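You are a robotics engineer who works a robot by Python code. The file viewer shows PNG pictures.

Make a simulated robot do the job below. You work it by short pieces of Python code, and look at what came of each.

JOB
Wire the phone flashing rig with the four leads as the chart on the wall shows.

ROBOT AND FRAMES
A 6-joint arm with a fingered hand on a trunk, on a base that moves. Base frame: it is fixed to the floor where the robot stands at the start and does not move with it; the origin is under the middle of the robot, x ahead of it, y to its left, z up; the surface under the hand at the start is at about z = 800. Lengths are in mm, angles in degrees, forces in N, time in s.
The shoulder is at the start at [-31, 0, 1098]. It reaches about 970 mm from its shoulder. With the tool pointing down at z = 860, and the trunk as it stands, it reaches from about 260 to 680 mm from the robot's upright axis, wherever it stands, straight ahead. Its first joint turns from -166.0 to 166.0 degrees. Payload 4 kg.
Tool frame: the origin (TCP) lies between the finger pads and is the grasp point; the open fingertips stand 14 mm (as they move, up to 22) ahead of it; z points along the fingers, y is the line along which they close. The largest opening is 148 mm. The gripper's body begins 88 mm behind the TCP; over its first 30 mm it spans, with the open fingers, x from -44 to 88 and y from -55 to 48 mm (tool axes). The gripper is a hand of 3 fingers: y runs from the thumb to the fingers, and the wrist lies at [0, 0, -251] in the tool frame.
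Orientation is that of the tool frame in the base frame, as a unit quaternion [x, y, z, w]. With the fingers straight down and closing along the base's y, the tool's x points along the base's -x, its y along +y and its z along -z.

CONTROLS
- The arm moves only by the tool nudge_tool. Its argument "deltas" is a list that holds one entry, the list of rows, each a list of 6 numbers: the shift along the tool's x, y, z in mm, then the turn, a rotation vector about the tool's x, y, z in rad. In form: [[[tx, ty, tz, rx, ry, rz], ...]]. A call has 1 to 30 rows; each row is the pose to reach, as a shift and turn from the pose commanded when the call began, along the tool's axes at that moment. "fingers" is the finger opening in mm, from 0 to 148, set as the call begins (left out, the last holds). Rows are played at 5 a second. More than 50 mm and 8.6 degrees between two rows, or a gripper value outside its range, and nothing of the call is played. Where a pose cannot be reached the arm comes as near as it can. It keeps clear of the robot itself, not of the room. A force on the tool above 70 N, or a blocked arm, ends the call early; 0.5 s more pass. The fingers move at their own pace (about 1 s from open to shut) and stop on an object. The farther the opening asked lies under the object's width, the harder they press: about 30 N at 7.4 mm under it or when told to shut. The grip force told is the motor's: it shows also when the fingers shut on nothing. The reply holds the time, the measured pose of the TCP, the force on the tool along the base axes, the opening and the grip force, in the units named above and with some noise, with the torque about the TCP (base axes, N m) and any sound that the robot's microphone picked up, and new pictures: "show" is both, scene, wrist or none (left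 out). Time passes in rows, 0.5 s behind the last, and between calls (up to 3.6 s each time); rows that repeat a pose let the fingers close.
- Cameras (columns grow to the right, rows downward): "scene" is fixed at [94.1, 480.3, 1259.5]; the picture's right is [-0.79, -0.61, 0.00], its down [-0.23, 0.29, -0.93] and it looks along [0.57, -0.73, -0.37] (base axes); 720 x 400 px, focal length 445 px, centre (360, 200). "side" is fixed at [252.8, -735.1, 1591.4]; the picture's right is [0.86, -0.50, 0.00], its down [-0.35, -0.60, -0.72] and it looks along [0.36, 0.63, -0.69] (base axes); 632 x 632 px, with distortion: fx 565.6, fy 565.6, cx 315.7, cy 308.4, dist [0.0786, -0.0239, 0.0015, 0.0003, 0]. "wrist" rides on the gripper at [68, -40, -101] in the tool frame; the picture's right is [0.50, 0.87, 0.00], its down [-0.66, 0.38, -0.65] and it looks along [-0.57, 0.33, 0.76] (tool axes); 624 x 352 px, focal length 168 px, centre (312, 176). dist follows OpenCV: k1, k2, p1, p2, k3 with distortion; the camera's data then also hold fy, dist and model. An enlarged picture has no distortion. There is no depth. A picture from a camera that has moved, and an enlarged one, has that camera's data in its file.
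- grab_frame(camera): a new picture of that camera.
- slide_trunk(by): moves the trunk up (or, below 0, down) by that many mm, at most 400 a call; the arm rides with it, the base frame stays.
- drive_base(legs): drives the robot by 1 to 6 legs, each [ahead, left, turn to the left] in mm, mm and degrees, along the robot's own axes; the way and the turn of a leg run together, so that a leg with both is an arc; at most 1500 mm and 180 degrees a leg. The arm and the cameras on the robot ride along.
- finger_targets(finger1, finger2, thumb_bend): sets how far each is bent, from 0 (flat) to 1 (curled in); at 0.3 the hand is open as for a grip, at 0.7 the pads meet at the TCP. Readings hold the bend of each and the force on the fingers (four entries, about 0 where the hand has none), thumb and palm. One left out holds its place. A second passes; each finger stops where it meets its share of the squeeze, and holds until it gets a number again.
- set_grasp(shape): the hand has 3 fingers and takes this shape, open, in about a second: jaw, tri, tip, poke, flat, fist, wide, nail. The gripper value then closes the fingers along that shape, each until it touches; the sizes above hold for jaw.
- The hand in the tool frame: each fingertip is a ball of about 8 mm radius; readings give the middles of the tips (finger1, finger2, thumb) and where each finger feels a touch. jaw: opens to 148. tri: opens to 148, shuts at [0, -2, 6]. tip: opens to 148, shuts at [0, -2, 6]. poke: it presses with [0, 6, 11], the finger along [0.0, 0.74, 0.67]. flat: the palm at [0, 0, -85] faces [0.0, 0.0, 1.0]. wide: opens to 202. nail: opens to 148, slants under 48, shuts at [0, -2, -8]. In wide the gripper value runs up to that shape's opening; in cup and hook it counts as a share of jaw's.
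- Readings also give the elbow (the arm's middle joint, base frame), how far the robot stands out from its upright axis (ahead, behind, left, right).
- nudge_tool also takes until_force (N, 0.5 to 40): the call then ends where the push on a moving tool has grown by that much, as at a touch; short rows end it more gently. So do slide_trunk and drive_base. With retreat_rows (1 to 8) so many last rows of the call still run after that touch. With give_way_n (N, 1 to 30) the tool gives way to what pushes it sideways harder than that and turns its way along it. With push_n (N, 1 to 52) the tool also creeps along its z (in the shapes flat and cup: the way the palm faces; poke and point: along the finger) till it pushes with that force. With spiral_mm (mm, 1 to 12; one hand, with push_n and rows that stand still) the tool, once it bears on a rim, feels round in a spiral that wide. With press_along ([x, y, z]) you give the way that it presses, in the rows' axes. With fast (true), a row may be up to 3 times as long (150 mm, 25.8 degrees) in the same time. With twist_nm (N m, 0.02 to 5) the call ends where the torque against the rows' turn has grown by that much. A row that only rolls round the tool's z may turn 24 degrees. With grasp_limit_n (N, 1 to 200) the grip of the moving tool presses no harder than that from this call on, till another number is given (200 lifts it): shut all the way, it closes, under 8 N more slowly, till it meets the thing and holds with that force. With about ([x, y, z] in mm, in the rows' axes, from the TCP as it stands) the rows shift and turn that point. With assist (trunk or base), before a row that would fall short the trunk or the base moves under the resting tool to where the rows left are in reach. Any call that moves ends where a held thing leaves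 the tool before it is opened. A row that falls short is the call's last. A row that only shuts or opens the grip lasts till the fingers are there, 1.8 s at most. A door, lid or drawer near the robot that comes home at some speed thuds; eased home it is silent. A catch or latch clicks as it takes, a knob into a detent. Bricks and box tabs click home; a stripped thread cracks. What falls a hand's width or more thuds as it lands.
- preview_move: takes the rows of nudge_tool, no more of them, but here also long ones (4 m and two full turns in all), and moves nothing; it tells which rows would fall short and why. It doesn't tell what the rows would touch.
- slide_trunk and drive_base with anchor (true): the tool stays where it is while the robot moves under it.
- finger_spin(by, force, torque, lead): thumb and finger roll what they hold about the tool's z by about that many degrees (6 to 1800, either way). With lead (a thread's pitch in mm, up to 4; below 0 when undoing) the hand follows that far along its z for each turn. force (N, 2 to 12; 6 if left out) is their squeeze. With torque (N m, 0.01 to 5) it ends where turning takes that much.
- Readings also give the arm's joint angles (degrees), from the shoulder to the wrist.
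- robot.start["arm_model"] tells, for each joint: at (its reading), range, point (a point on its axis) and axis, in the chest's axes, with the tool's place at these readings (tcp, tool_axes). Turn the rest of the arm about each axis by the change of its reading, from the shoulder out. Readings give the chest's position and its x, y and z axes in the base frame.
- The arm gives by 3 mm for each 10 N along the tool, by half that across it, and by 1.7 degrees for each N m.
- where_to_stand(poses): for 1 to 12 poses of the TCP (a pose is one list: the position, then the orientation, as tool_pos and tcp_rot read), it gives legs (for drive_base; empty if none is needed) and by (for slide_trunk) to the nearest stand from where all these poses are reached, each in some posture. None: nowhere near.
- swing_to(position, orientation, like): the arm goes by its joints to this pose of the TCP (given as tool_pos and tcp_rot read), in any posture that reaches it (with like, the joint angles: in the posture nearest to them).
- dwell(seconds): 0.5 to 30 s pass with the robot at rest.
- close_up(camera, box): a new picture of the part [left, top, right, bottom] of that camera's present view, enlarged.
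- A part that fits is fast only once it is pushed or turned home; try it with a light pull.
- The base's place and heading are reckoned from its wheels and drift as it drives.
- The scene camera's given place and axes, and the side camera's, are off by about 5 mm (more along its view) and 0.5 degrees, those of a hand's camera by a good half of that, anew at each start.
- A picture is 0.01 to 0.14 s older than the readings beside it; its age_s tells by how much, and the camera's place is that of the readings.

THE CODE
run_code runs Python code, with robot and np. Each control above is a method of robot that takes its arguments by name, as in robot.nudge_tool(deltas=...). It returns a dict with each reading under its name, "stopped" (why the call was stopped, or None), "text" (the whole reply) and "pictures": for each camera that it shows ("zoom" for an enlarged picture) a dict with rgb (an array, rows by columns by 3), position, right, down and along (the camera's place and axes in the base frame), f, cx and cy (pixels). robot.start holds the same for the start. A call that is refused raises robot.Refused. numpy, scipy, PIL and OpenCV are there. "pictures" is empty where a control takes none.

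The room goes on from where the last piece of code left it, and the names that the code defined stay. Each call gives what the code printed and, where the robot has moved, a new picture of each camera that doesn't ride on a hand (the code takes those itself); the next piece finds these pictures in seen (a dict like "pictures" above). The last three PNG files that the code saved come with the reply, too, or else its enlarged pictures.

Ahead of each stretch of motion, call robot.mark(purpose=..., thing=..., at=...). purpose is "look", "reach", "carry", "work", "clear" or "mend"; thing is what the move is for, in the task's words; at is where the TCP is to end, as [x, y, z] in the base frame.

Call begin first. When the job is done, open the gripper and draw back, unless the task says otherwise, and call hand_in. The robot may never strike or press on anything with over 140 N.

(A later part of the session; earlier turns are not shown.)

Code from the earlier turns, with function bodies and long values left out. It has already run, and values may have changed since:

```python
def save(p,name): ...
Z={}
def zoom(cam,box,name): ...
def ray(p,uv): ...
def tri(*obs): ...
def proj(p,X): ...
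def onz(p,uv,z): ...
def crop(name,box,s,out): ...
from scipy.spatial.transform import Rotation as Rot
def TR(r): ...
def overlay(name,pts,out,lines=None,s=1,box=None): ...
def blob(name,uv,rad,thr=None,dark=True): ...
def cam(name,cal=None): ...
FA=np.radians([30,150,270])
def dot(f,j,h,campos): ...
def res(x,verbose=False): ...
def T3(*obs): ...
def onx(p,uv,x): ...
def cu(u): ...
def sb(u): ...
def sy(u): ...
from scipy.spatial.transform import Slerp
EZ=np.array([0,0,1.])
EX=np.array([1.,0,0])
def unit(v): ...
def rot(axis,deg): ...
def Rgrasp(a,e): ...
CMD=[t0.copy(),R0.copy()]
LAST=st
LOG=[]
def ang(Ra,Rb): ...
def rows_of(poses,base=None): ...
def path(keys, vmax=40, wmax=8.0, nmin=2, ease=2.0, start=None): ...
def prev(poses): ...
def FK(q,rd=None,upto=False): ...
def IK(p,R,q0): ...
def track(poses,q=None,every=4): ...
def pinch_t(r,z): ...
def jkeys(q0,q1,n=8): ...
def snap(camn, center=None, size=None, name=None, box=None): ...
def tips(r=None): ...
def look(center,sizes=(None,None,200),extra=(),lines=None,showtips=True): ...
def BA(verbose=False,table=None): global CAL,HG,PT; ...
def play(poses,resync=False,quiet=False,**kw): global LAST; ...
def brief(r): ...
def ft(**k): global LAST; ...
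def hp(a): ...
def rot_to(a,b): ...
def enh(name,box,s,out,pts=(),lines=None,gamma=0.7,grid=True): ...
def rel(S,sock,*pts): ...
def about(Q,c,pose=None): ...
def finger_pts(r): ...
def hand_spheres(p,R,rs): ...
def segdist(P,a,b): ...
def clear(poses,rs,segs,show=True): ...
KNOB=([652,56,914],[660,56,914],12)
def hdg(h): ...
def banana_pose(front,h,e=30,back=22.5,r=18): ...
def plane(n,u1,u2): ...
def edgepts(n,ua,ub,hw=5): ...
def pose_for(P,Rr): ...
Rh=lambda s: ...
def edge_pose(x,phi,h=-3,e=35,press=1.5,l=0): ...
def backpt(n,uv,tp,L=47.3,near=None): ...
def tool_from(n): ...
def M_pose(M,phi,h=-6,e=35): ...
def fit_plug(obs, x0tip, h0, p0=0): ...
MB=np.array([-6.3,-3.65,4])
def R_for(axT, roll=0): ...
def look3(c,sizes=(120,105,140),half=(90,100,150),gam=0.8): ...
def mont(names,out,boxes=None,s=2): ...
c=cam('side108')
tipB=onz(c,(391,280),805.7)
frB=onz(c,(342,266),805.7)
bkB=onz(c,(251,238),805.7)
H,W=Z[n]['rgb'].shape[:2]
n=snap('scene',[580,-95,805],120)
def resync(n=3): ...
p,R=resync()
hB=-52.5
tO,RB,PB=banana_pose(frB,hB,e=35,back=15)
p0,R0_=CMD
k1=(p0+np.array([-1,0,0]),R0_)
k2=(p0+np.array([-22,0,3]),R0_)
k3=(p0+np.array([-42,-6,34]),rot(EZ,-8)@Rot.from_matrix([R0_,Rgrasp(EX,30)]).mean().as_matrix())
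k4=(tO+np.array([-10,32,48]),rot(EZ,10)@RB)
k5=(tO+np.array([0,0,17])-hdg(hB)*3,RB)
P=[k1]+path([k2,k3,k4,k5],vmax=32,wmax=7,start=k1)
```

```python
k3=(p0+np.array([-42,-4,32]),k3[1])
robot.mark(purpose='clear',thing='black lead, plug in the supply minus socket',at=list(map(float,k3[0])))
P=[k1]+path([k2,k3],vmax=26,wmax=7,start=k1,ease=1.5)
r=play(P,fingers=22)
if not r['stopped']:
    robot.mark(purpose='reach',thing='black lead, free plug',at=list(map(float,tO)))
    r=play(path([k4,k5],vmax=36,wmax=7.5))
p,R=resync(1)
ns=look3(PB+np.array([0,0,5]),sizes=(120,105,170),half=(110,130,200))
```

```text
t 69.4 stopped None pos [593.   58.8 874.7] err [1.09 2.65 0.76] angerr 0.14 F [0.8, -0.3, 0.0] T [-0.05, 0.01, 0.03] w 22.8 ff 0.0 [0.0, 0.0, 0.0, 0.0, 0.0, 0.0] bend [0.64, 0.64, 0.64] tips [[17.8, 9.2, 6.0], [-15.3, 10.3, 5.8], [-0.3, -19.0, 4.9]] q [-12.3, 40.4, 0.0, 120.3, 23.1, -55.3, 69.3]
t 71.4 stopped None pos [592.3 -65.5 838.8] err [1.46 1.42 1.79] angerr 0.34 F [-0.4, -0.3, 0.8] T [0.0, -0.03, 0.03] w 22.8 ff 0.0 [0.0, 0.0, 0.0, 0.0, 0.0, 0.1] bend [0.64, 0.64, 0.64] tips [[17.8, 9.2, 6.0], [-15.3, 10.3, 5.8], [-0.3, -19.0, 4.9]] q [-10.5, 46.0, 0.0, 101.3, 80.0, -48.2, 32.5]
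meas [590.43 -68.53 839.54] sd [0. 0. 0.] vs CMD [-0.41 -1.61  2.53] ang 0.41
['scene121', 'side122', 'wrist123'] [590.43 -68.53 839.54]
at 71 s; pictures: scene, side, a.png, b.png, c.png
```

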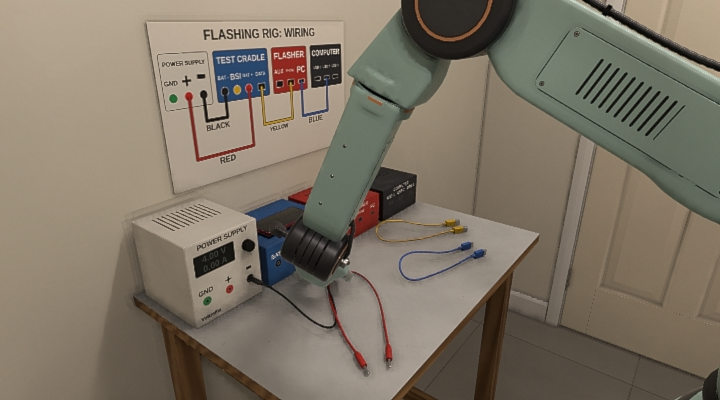

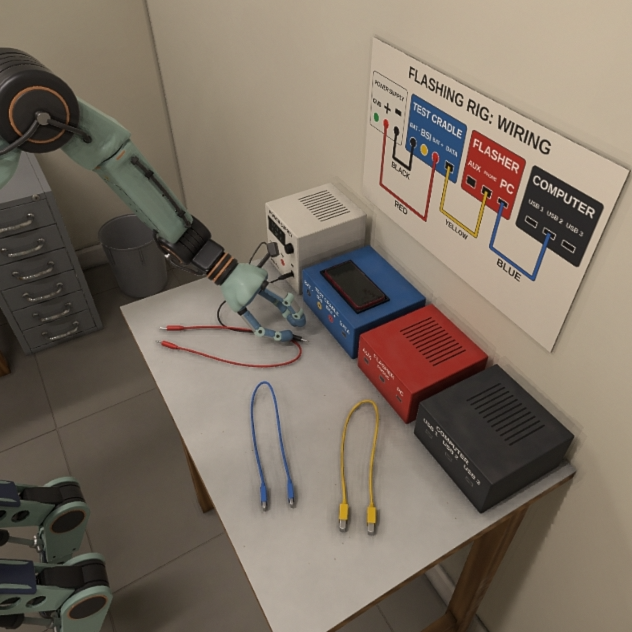

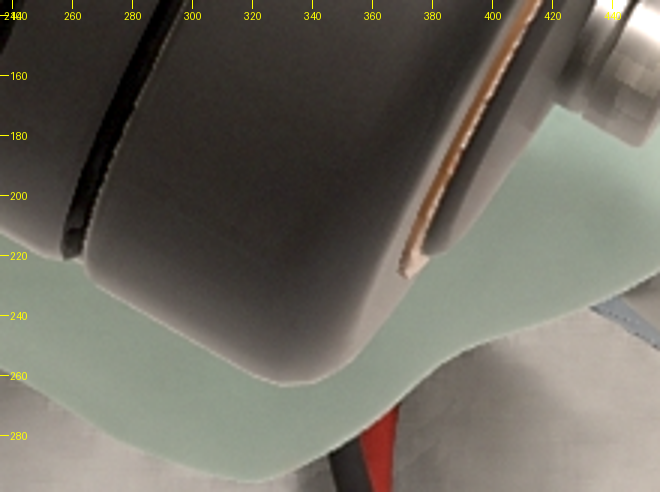

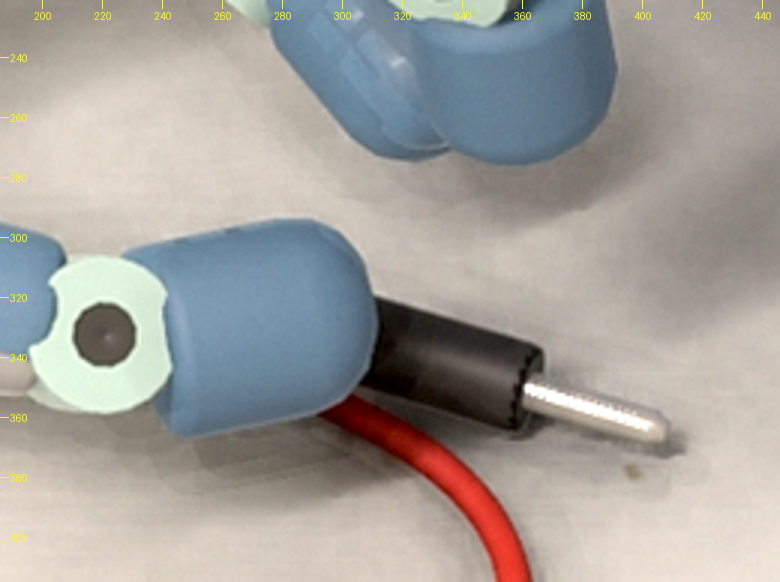

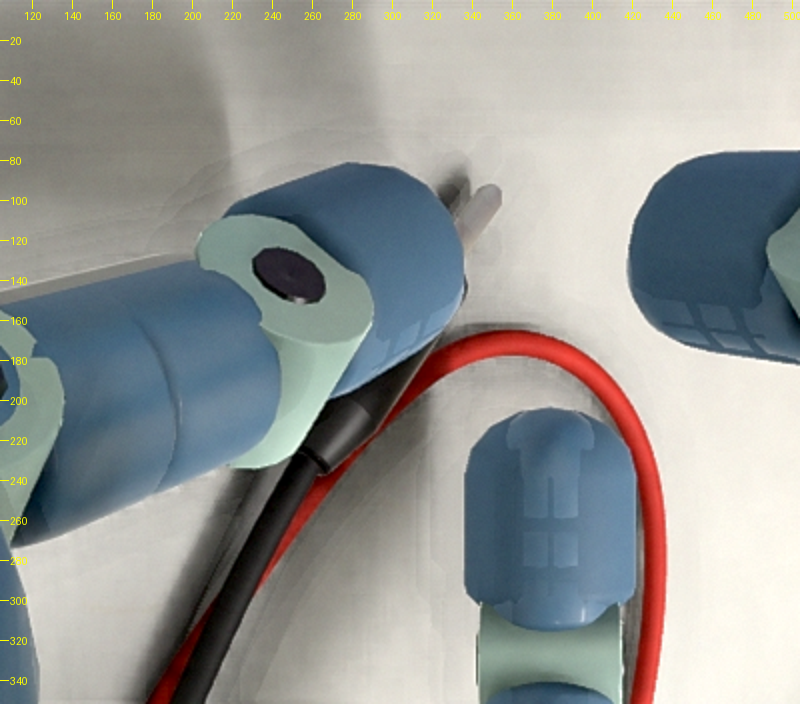

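```python
cs=cam('side122');cw=cam('wrist123')
tip=onz(cs,(408.5,363.5),805.7);fr=onz(cs,(361,349),805.7);print(tip,fr,hp(tip-fr))
a=hdg(hB)
for nm,X,uv in (('tip',tip,(352,94)),('tail',tip-47.3*a,(262,228))):
    Y=onz(cw,uv,805.7);print(nm,proj(cw,X),uv,Y-X)
# finger balls in the side view vs model
def balls(p,R,ft_):
    out=[]
    for f,m in enumerate(ft_):
        m=np.array(m,float);e=np.array([np.cos(FA[f]),np.sin(FA[f]),0]);r_=m[:2]@e[:2]
        P_=finger_pts(r_);d=unit(np.array([r_,6.])-np.array(P_[2]));c=m-2.8*(e*d[0]+EZ*d[1]);out.append(p+R@c)
    return out
B=balls(p,R,[19*np.array([np.cos(f),np.sin(f),0])+6*EZ for f in FA])
overlay(cs,[list(b)+[8] for b in B],'a.png',s=3,box=(180,160,460,430))
overlay(cw,[list(b)+[8] for b in B]+[tip,fr,tip-47.3*a],'b.png',s=2)
print(B)
```

```text
[612.33 -93.55 805.7 ] [602.46 -80.5  805.7 ] [-52.89   0.  ]
tip [347.75  91.87] (352, 94) [-0.67 -1.45  0.  ]
tail [244.69 225.67] (262, 228) [-1.6  -4.65  0.  ]
[array([599.41, -80.99, 854.32]), array([574.6 , -77.13, 828.15]), array([603.37, -55.09, 829.24])]
at 71 s; pictures: a.png, b.png
```

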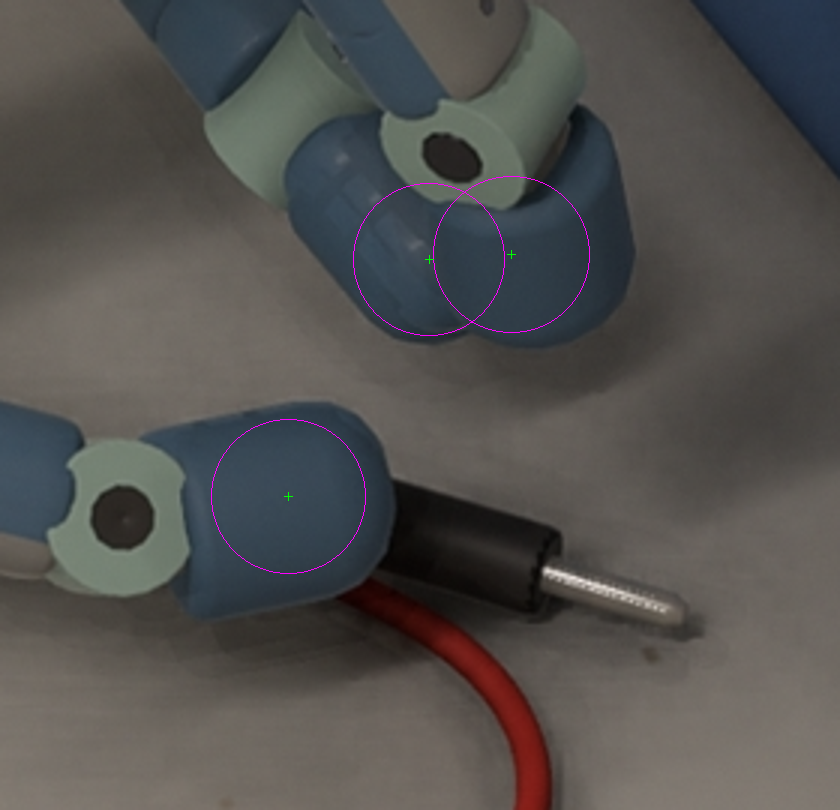

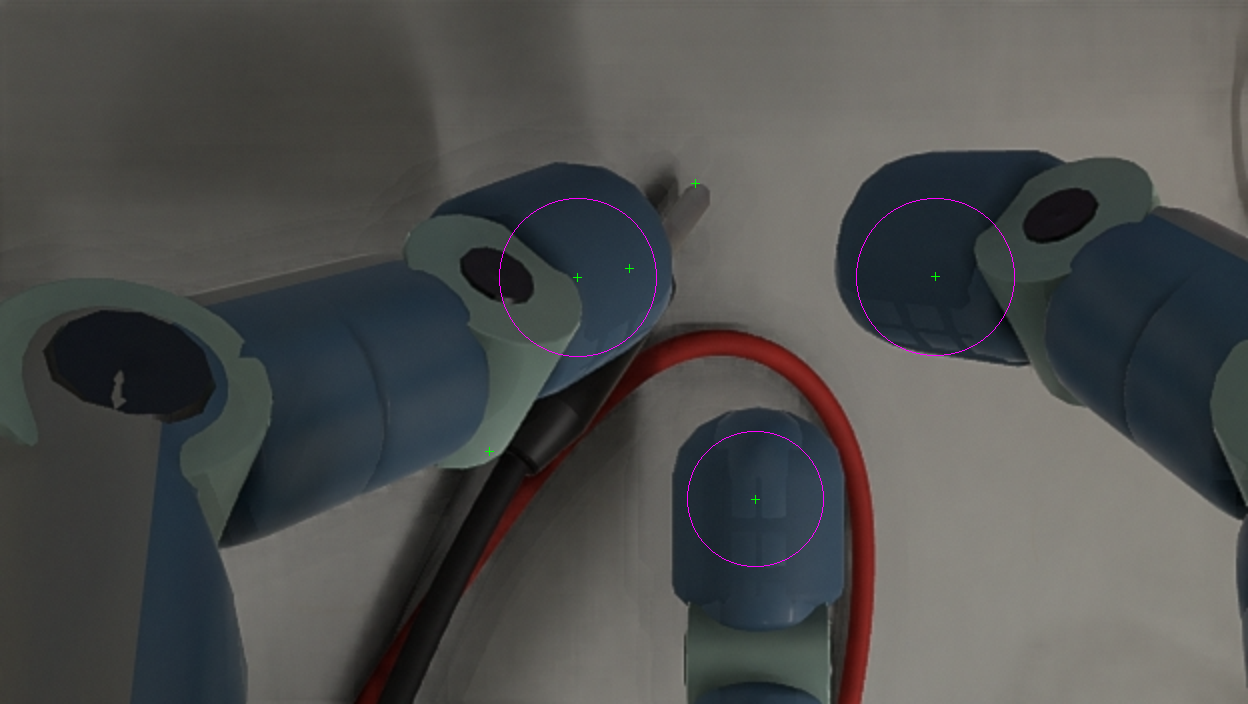

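```python
print(T3(('side122',(408.5,363.5)),('wrist123',(352,94))))
print(T3(('side115',(403,274)),('wrist123',(352,94))))
print(T3(('side115',(263.5,233)),('wrist123',(262,228.5))))
tipB,aB=fit_plug([('side122',(408.5,363.5),0),('side122',(361,349),15),('side115',(403,274),0),('side115',(355.5,259.5),15),('side115',(263.5,233),47.3),('wrist123',(352,94),0),('wrist123',(262,228.5),47.3)],tip,hB)
for u in [(320,181),(300,200),(360,171),(340,174)]: 
    Y=onz(cw,u,802.2);d=Y-(tipB-15*aB);print(Y,'along %.1f right %.1f'%(d@hdg(hB),d@hdg(hB-90)))
```

```text
(array([611.77, -94.26, 806.58]), [0.1433636786804326, 0.1433636786802899])
(array([611.82, -94.44, 806.4 ]), [0.19020179726756048, 0.19020179726717254])
(array([581.99, -58.56, 808.65]), [0.500691114889661, 0.5006911148897142])
tip [611.75 -94.45 806.68] heading/pitch [-50.61  -2.89] res [-0.2   0.37  2.99  1.2  -0.77 -0.29  2.45  0.56 -0.   -2.08  0.87 -0.51 -1.57  3.65]
[589.7  -83.01 802.2 ] along -7.5 right 10.0
[585.91 -75.61 802.2 ] along -15.7 right 8.5
[590.11 -97.82 802.2 ] along 4.5 right 18.7
[590.44 -90.29 802.2 ] along -1.3 right 13.9
at 71 s; pictures: none, as the robot has not moved
```

```python
CMD[0]=CMD[0]+np.array([0.2,-0.6,2.0])
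hB=-51;frB=tipB-15*aB
tO,RB,PB=banana_pose(frB+hdg(hB-90)*0.8,hB,e=35,back=15)
print(tO)
P=path([(tO+EZ*3,RB),(tO-EZ*3.6,RB)],vmax=8,wmax=4,ease=1.5)
r=play(P,fingers=20,until_force=9)
print(r.get('touch'),tips())
ns=look3(PB,sizes=(120,105,150),half=(110,130,170))
```

```text
[592.04 -72.14 820.01]
t 73.0 stopped None pos [591.4 -70.1 818.2] err [-0.64  2.04  1.79] angerr 0.15 F [-0.2, -0.5, 7.2] T [0.02, -0.04, -0.02] w 19.4 ff 0.2 [0.0, 1.4, 0.0, 0.1, 4.8, 0.1] bend [0.65, 0.65, 0.65] tips [[14.3, 8.7, 6.1], [-13.1, 9.4, 4.6], [-0.7, -17.4, 4.4]] q [-9.8, 48.5, 0.0, 101.1, 75.8, -47.9, 35.9]
  extra {'touch': [None, [-21.4, 8.7, 11.1], [-4.8, -17.8, 14.7]]}
[None, [-21.4, 8.7, 11.1], [-4.8, -17.8, 14.7]] [array([600.02, -81.93, 828.36]), array([580.15, -79.11, 809.62]), array([602.01, -59.28, 808.56])]
['scene124', 'side125', 'wrist126'] [593.34 -71.5  819.27]
at 73 s; pictures: scene, side, a.png, b.png, c.png
```

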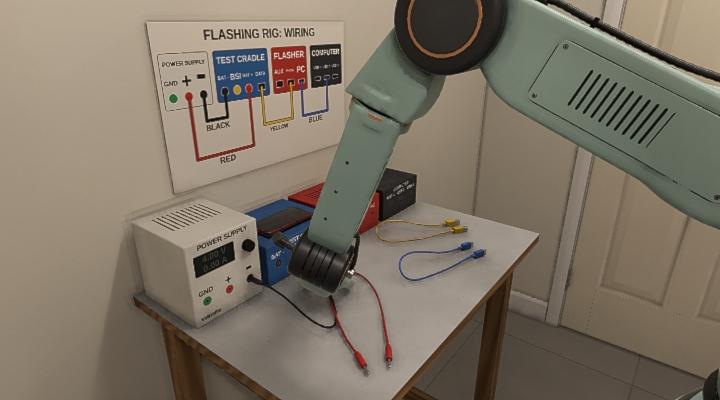

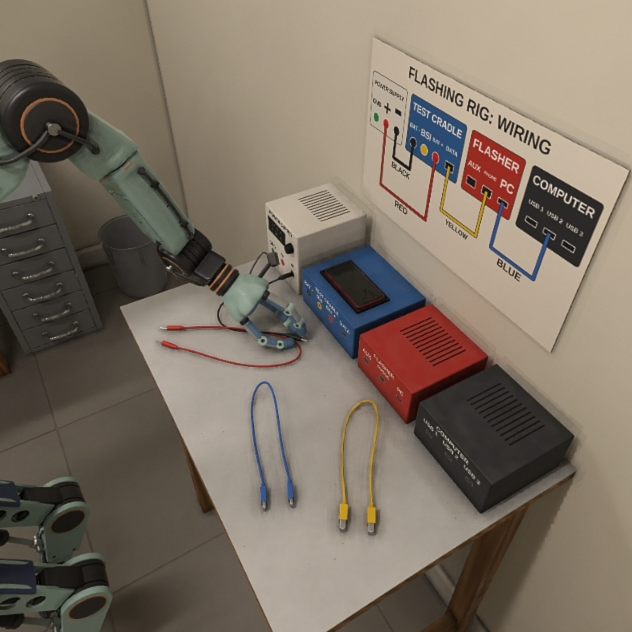

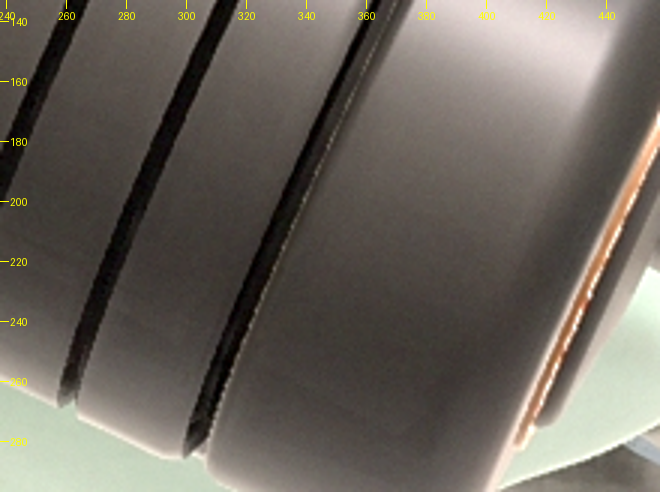

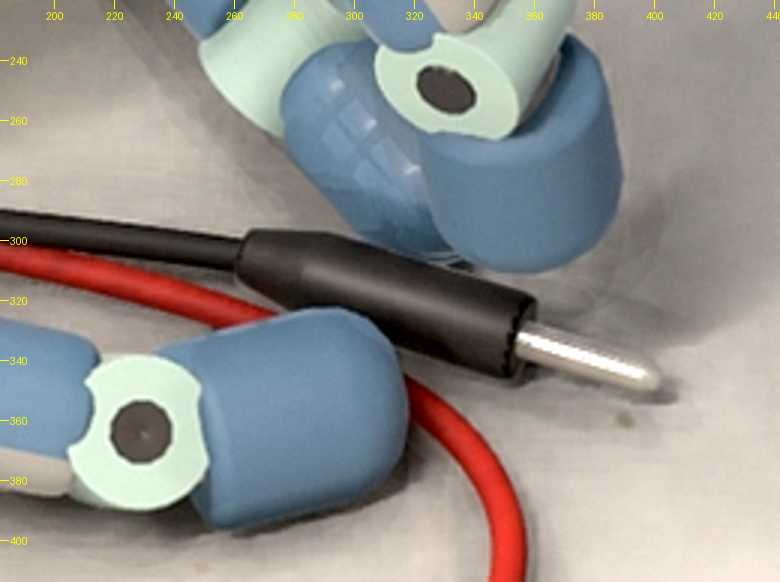

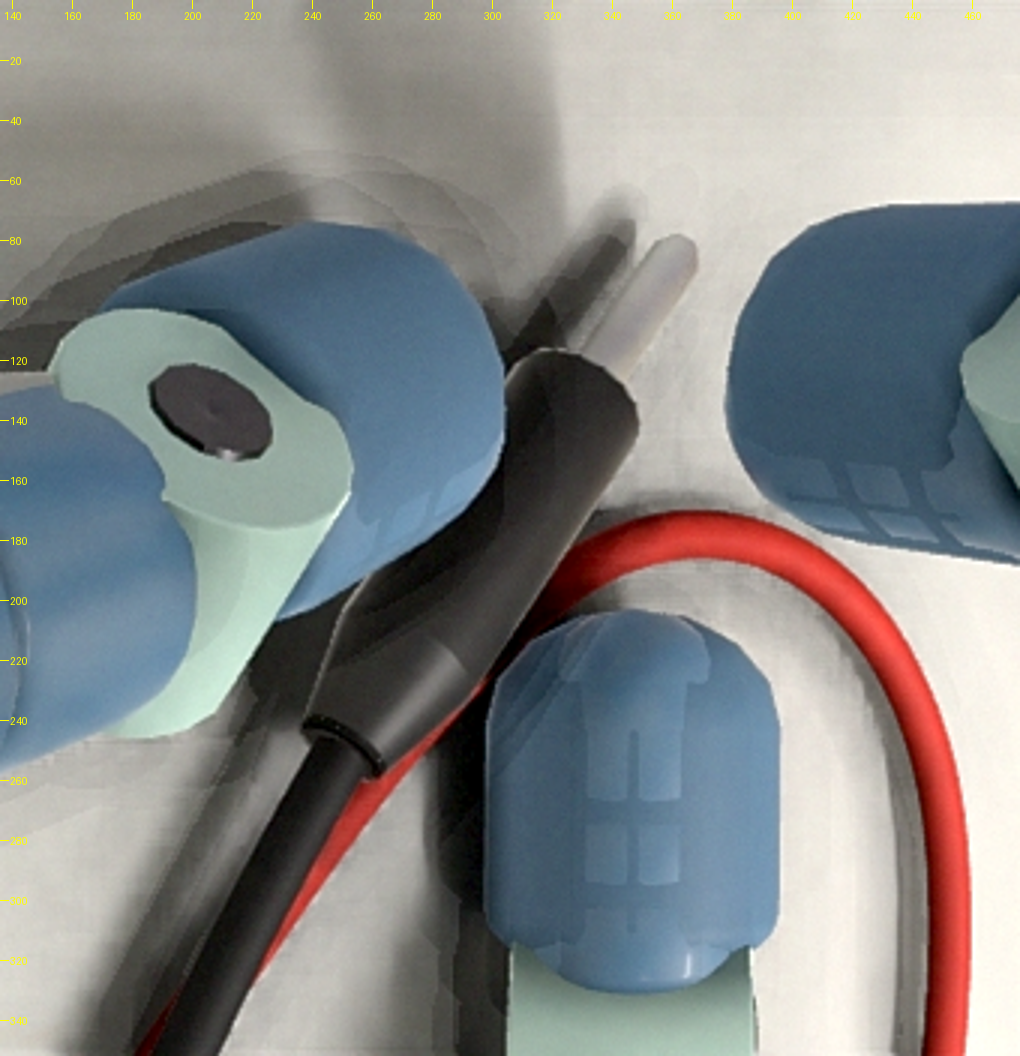

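```python
r=play([(CMD[0]-EZ*1.0,CMD[1])],grasp_limit_n=7)
r=ft(finger1=0.66,finger2=0.8,thumb_bend=0.8)
t,R=TR(r);print([None if c is None else t+R@np.array(c) for c in r.get('touch',[])])
ns=look3(PB,sizes=(120,105,150),half=(110,130,170))
```

```text
t 73.4 stopped None pos [591.2 -70.2 818.4] err [-0.84  1.94  2.99] angerr 0.06 F [0.9, 0.7, 8.8] T [0.01, -0.07, -0.04] w 18.7 ff 0.0 [0.0, 2.7, 0.0, 0.0, 5.7, 0.0] bend [0.65, 0.65, 0.65] tips [[14.3, 8.7, 6.1], [-13.6, 9.4, 6.2], [0.6, -17.6, 6.0]] q [-9.8, 48.4, 0.0, 101.2, 75.7, -48.0, 36.1]
  extra {'touch': [None, [-22.0, 9.4, 11.4], [-4.2, -18.2, 15.2]]}
t 74.7 stopped None pos [591.2 -69.2 815.1] err [-0.84  2.94 -0.31] angerr 0.15 F [0.9, 0.7, 3.3] T [0.04, 0.0, 0.03] w 8.6 ff 1.7 [0.0, 0.7, 0.0, 0.0, 3.3, 0.0] bend [0.66, 0.67, 0.67] tips [[13.2, 8.0, 6.0], [-11.0, 9.4, 4.8], [-0.1, -11.9, 5.5]] q [-9.8, 48.6, 0.0, 101.2, 75.7, -47.9, 36.1]
  extra {'mean force': [0.2, 0.77, 4.55], 'touch': [None, [-15.5, 5.6, 9.8], [-5.0, -12.0, 13.7]]}
[array([599.36, -80.33, 824.25]), array([581.49, -78.52, 807.93]), array([600.03, -63.39, 807.35])]
[None, array([582.98, -78.29, 800.35]), array([601.08, -67.99, 799.05])]
['scene127', 'side128', 'wrist129'] [591.99 -71.23 818.  ]
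at 75 s; pictures: scene, side, a.png, b.png, c.png
```

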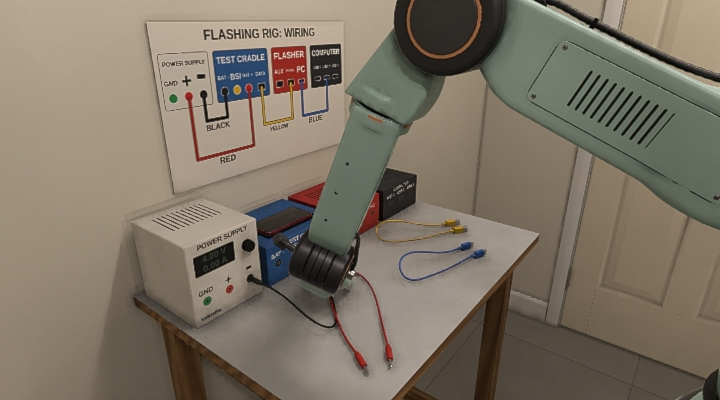

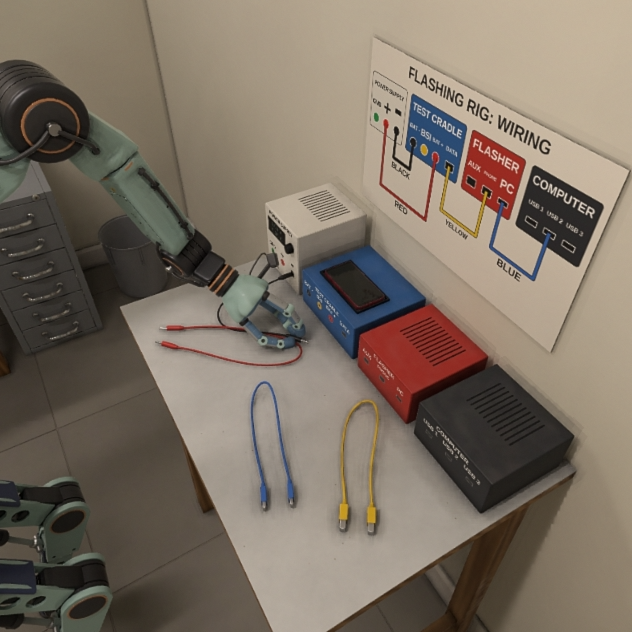

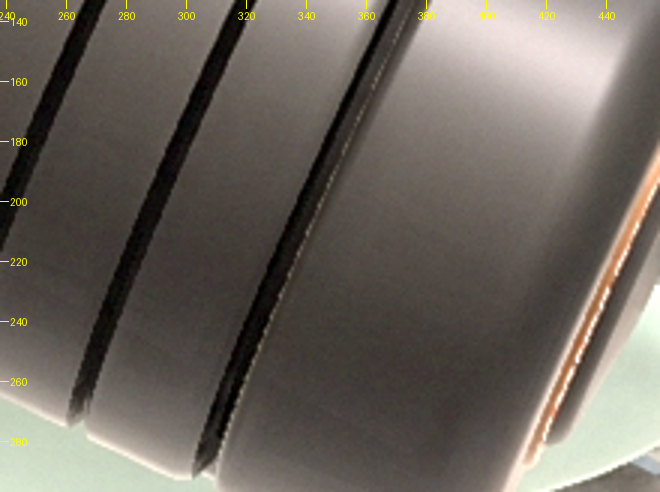

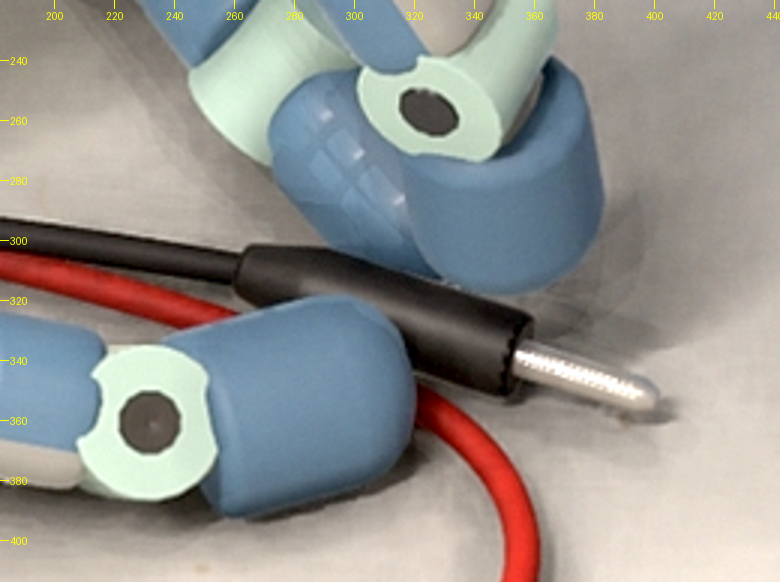

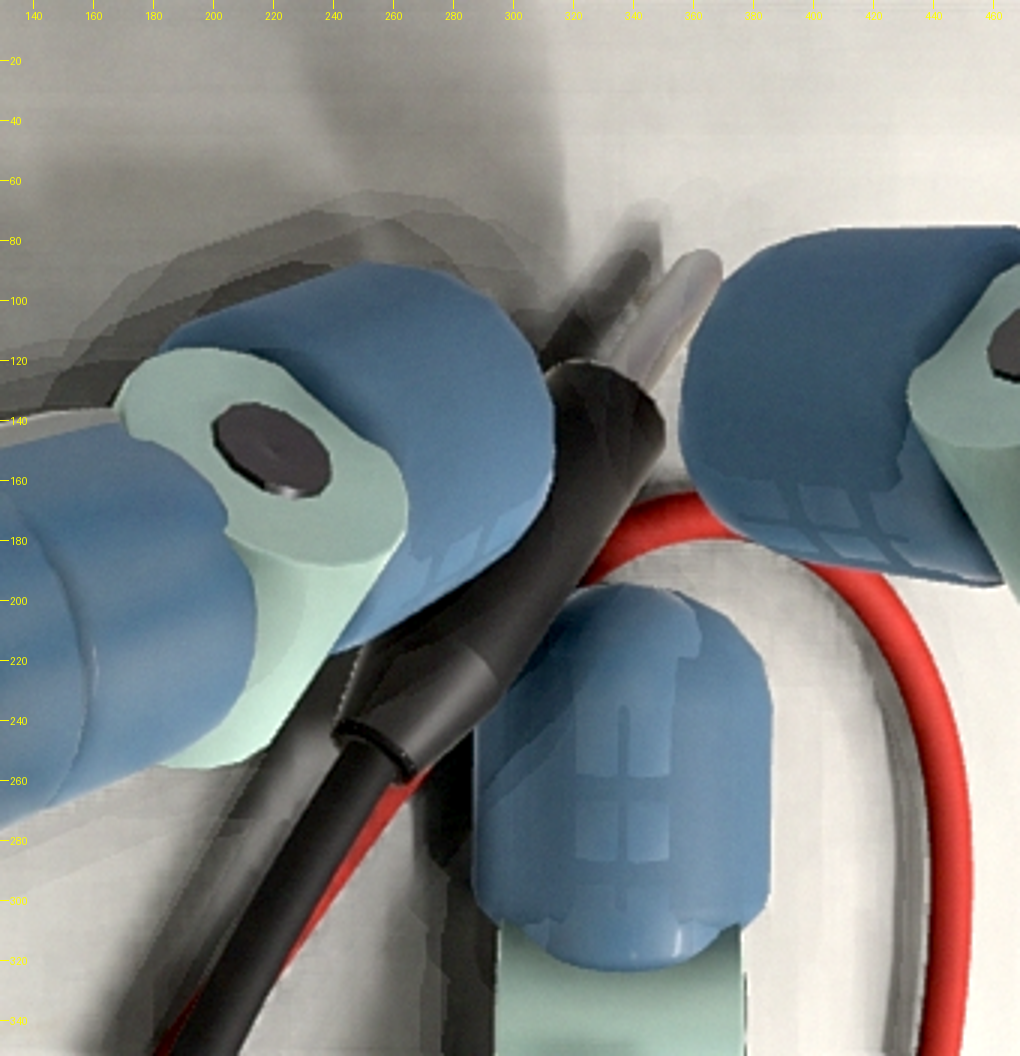

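```python
def plug_in_tool(tipX,a,wn):
    p,R=tool_from(wn);return R.T@(tipX-p),R.T@a
for (s_,w_,o) in (('side125','wrist126',[(403,346.5),(355.5,332.5),(263,307),(365,79),(251.5,248)]),('side128','wrist129',[(402,353.5),(354,339),(262.5,311.5),(366,84),(253,249)])):
    tp,a=fit_plug([(s_,o[0],0),(s_,o[1],15),(s_,o[2],47.3),(w_,o[3],0),(w_,o[4],47.3)],tipB,hB)
    print(T3((s_,o[0]),(w_,o[3])),T3((s_,o[2]),(w_,o[4])))
    p,R=tool_from(w_);print('pinch pt',tp-30*a,'balls',balls(p,R,LAST['fingertips']))
```

```text
tip [613.57 -94.48 805.89] heading/pitch [-50.78  -1.68] res [ 4.29 -1.14  7.57 -0.2   5.81 -2.52 -0.3   4.08 -2.3   6.76]
(array([613.36, -94.18, 805.85]), [1.118770256373889, 1.118770256374028]) (array([583.24, -58.12, 806.92]), [1.6315380687095016, 1.6315380687096206])
pinch pt [594.6  -71.25 806.77] balls [array([601.09, -82.3 , 831.2 ]), array([580.91, -80.18, 812.37]), array([602.17, -62.94, 811.89])]
tip [611.49 -96.87 805.97] heading/pitch [-51.76  -1.87] res [ 3.35 -1.09  7.35 -0.36  5.1  -2.19 -0.38  3.91 -2.    5.94]
(array([611.4 , -96.68, 805.91]), [0.9684688336821885, 0.9684688336819647]) (array([581.86, -59.97, 807.22]), [1.435728253901485, 1.4357282539015386])
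pinch pt [592.93 -73.32 806.95] balls [array([599.78, -82.03, 829.9 ]), array([579.56, -79.94, 811.11]), array([600.78, -62.64, 810.61])]
at 75 s; pictures: none, as the robot has not moved
```

```python
for i in (27,30,32,33):
    r=LOG[i];t,R=TR(r);B=balls(t,R,r['fingertips']);E=np.array([t[0],186.7,800.2])
    print(i,'M',(t+R@MB-E),'balls',[b-E for b in B],'touch',[None if c is None else t+R@np.array(c)-E for c in r['touch']])
p,R=M_pose([595,187.6,800.9],45,2,33);E=np.array([p[0],186.7,800.2]);print(p)
for w in (15,13):
    print(w,[b-E for b in balls(p,R,[(w+16)/2*np.array([np.cos(f),np.sin(f),0])+6*EZ for f in FA])])
mont(['scene83','scene86'],'a.png',boxes=[(200,60,560,340)]*2,s=2.5);mont(['wrist85','wrist88'],'b.png',s=2);mont(['scene65' if 'scene65' in Z else 'scene66','scene80'],'c.png',boxes=[(200,60,560,340)]*2,s=2.5)
```

```text
27 M [-0.81  2.56  1.21] balls [array([13.16, 14.33, 16.58]), array([-2.16, -8.88, 14.7 ]), array([ 0.79,  9.56, -2.42])] touch [None, array([ 0.98, -3.67,  9.01]), array([ 4.52,  2.62, -1.55])]
30 M [-0.7   5.22 -1.52] balls [array([12.94, 17.82, 13.49]), array([-2.87, -6.06, 15.36]), array([ 3.1 , 11.04, -4.66])] touch [None, array([ 0.51, -1.13,  8.97]), array([5.01, 5.97, 1.18])]
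32 M [-0.65 -1.18 -1.33] balls [array([12.52, 13.96, 12.92]), array([  0.03, -13.12,   9.13]), array([ -1.41,   8.05, -12.46])] touch [array([14.16,  7.28,  5.91]), array([  6.58, -14.45,  -0.11]), array([  1.76,   0.4 , -12.93])]
33 M [-0.67  5.03  2.76] balls [array([11.07, 19.43, 16.55]), array([-0.04, -2.43, 13.15]), array([ 0.73, 12.51, -1.35])] touch [array([11.28, 13.07, 10.09]), array([ 3.28,  2.66, 10.77]), array([ 4.21, 10.42,  3.68])]
[595.61 193.47 806.75]
15 [array([12.87, 15.9 , 15.05]), array([ -0.87, -10.68,  10.55]), array([ -1.92,  10.7 , -10.83])]
13 [array([12.34, 15.29, 14.47]), array([-0.62, -9.78, 10.23]), array([-1.61, 10.39, -9.94])]
at 75 s; pictures: a.png, b.png, c.png
```

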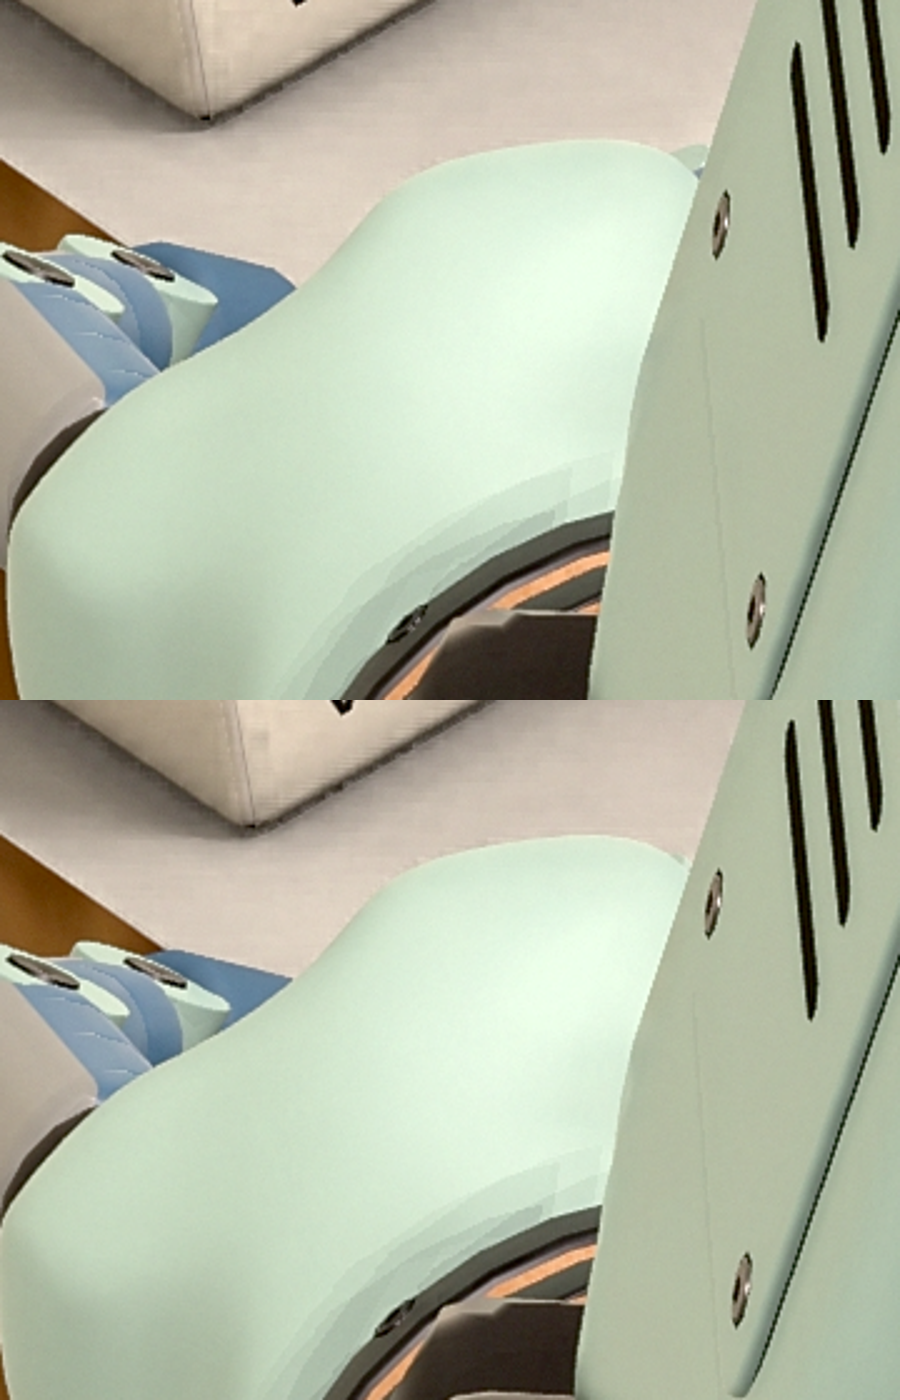

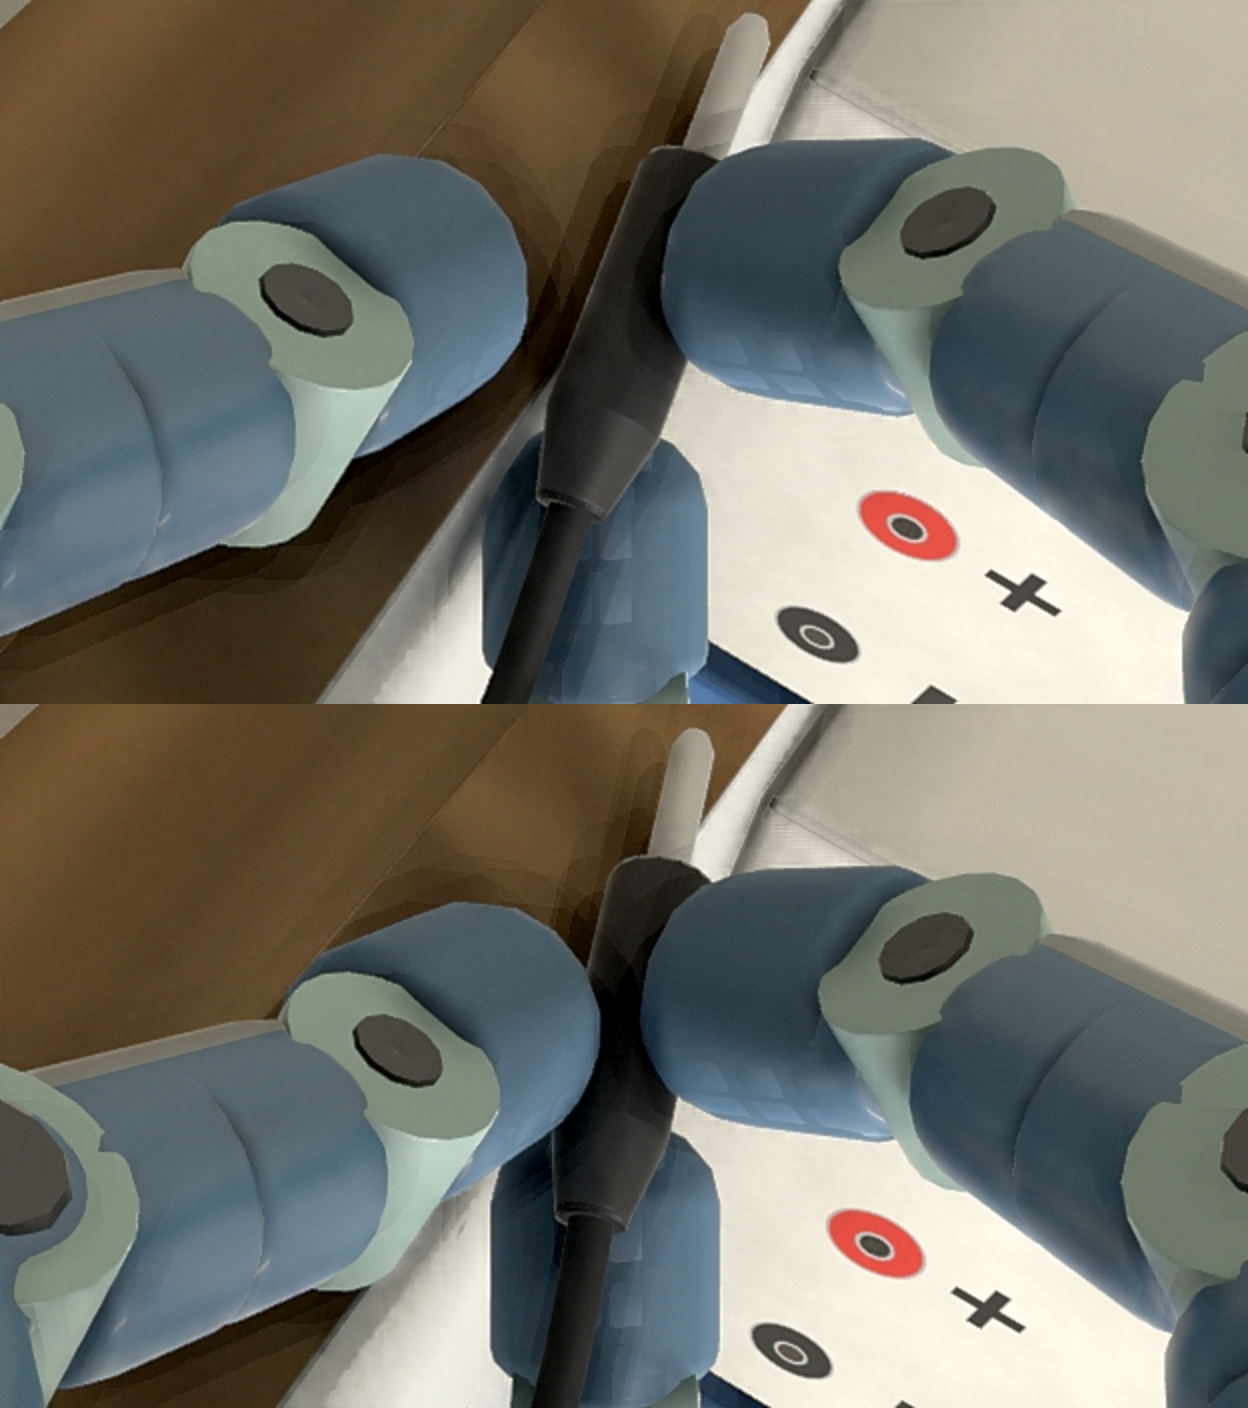

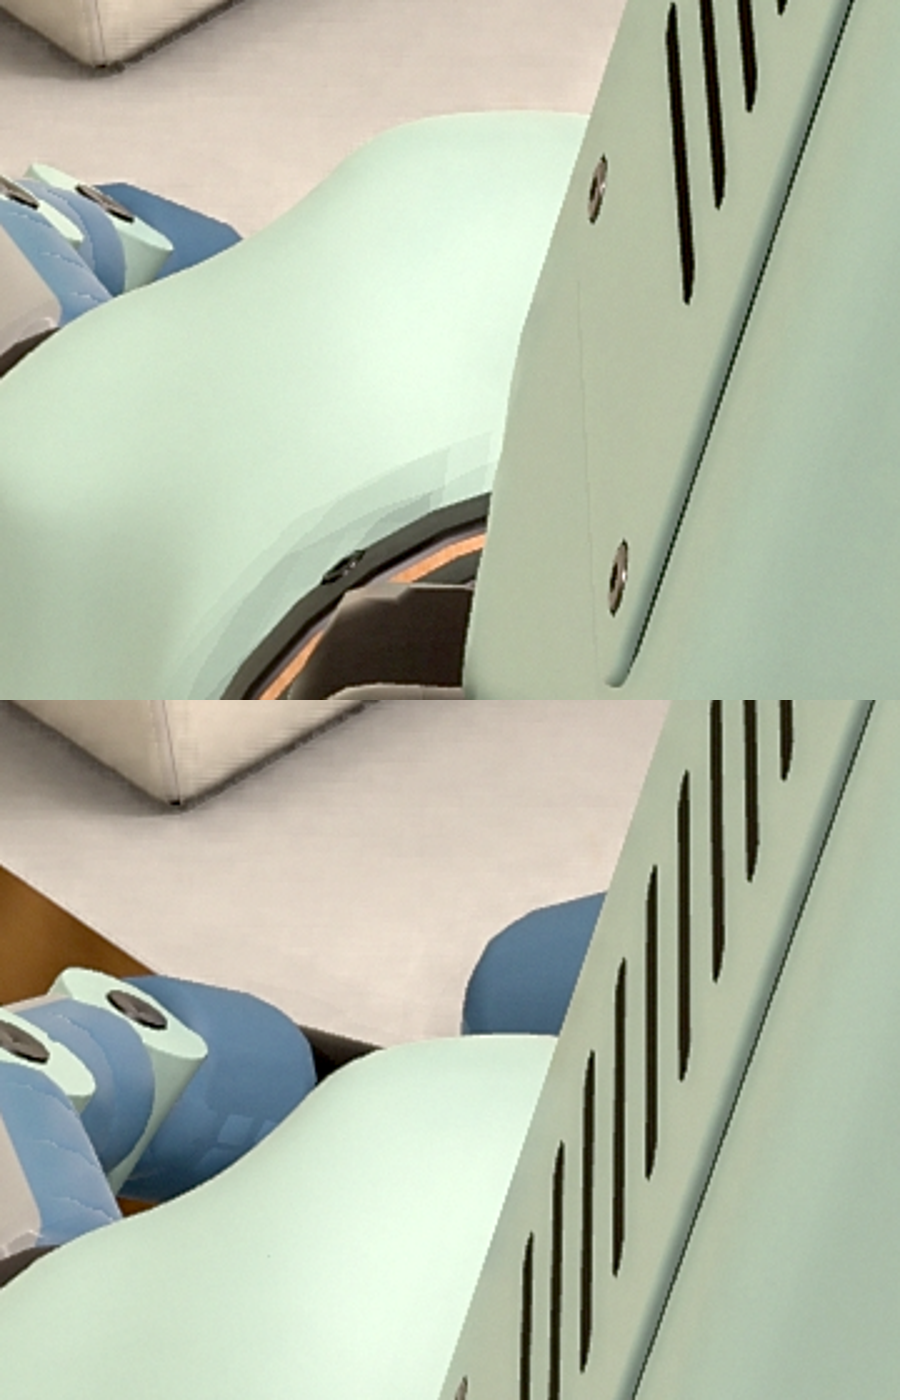

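```python
def tabclear(poses,rs):
    out=[]
    for p,R in poses:
        H=hand_spheres(p,R,rs)
        dy=np.maximum(H[:,1]-186.7,0);dx=np.maximum(330-H[:,0],0);dz=np.maximum(np.maximum(H[:,2]-800.2,780-H[:,2]),0)
        d=np.sqrt(dx**2+dy**2+dz**2)-H[:,3]
        out.append([d[H[:,4]==f].min() for f in range(3)])
    return np.array(out)
def slerp(Ra,Rb,s): return Slerp([0,1],Rot.from_matrix([Ra,Rb]))(s).as_matrix()
XE=520
pE,RE=M_pose([XE,186.7+4.2,800.2+2.8],45,2,33)
pE1,_=M_pose([XE,186.7+6.5,800.2+11],45,2,33)
p0,Ra=CMD
K=[(p0+np.array([0,0,17]),Ra),(np.array([583,-18,866.]),slerp(Ra,RE,.3)),(np.array([558,66,870.]),slerp(Ra,RE,.6)),(np.array([528,172,846.]),slerp(Ra,RE,.95)),(pE1,RE),(pE,RE)]
P=[(p0+EZ*0.3,Ra),(p0+EZ*3,Ra)]
P=P+path(K[:-1],vmax=46,wmax=8,ease=1.5,start=P[-1])+[(pE+(pE1-pE)*.35,RE),(pE,RE)]
print(len(P),ang(Ra,RE))
c1=clear(P,[15,13,11],[KNOB,([636,58,842.8],[660,58,842.8],5.5),([628,58,842],[560,58,830],2)],show=False)
for (p,R),a_,b_ in zip(P,c1,tabclear(P,[15,13,11])): print(p,a_[:4],b_)
prev(P);track(P)
```

```text
16 70.26178293155266
[592.04 -72.14 815.71] [93.54 64.85 37.35 49.47] [18.6  -1.89 -0.25]
[592.04 -72.14 818.41] [92.05 64.56 38.36 49.47] [21.3   0.81  2.45]
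[592.04 -72.14 832.34] [85.11 64.35 45.31 49.47] [35.23 14.73 16.38]
[590.81 -63.83 849.01] [82.15 62.23 45.85 51.11] [52.33 32.33 32.23]
[587.39 -42.24 860.66] [78.1  56.06 33.73 53.38] [64.27 45.09 41.57]
[582.93 -17.68 866.03] [69.84 54.79 19.27 56.85] [69.73 51.66 44.52]
[576.03   8.4  868.18] [57.5  52.94 13.82 62.95] [71.78 55.07 44.42]
[566.47  38.61 869.57] [55.07 54.81 12.73 71.9 ] [72.87 57.78 43.8 ]
[557.03  69.33 869.97] [67.74 63.49 22.18 80.94] [72.8  59.52 41.68]
[548.05 100.61 867.12] [88.3  80.56 38.25 89.74] [69.29 58.03 36.23]
[538.97 132.66 860.08] [116.02 103.63  60.66  98.84] [61.41 52.32 27.16]
[530.28 163.77 849.48] [145.58 126.48  87.6   99.  ] [49.83 43.02 17.1 ]
[522.86 190.75 827.98] [174.38 149.89 110.95  99.  ] [29.8  22.29  7.13]
[520.61 199.07 817.05] [185.58 158.41 118.55  99.  ] [24.32 11.55  6.81]
[520.61 197.57 811.72] [187.15 158.1  117.24  99.  ] [19.38  6.22  4.91]
[520.61 196.77 808.85] [188.05 158.01 116.63  99.  ] [16.83  3.35  4.11]
every row is in reach
fingertips at the last pose, as now bent (base frame): [[534.0, 206.0, 814.0], [523.0, 185.0, 812.0], [521.0, 201.0, 795.0]]
0 [592.04 -72.14 815.71] [ -9.48  48.78   0.   101.19  75.01 -47.87  36.6 ] 0.0
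4 [587.39 -42.24 860.66] [-12.99  43.53   0.   106.46  72.04 -51.49  27.23] 0.0
8 [557.03  69.33 869.97] [-25.47  43.78   0.   112.46  67.57 -60.76  12.22] 0.0
12 [522.86 190.75 827.98] [-37.78  51.78   0.   109.68  66.55 -65.85  -3.72] 0.0
15 [520.61 196.77 808.85] [-38.2   54.65   0.   108.08  66.01 -66.38  -3.34] 0.0
at 75 s; pictures: scene, side
```

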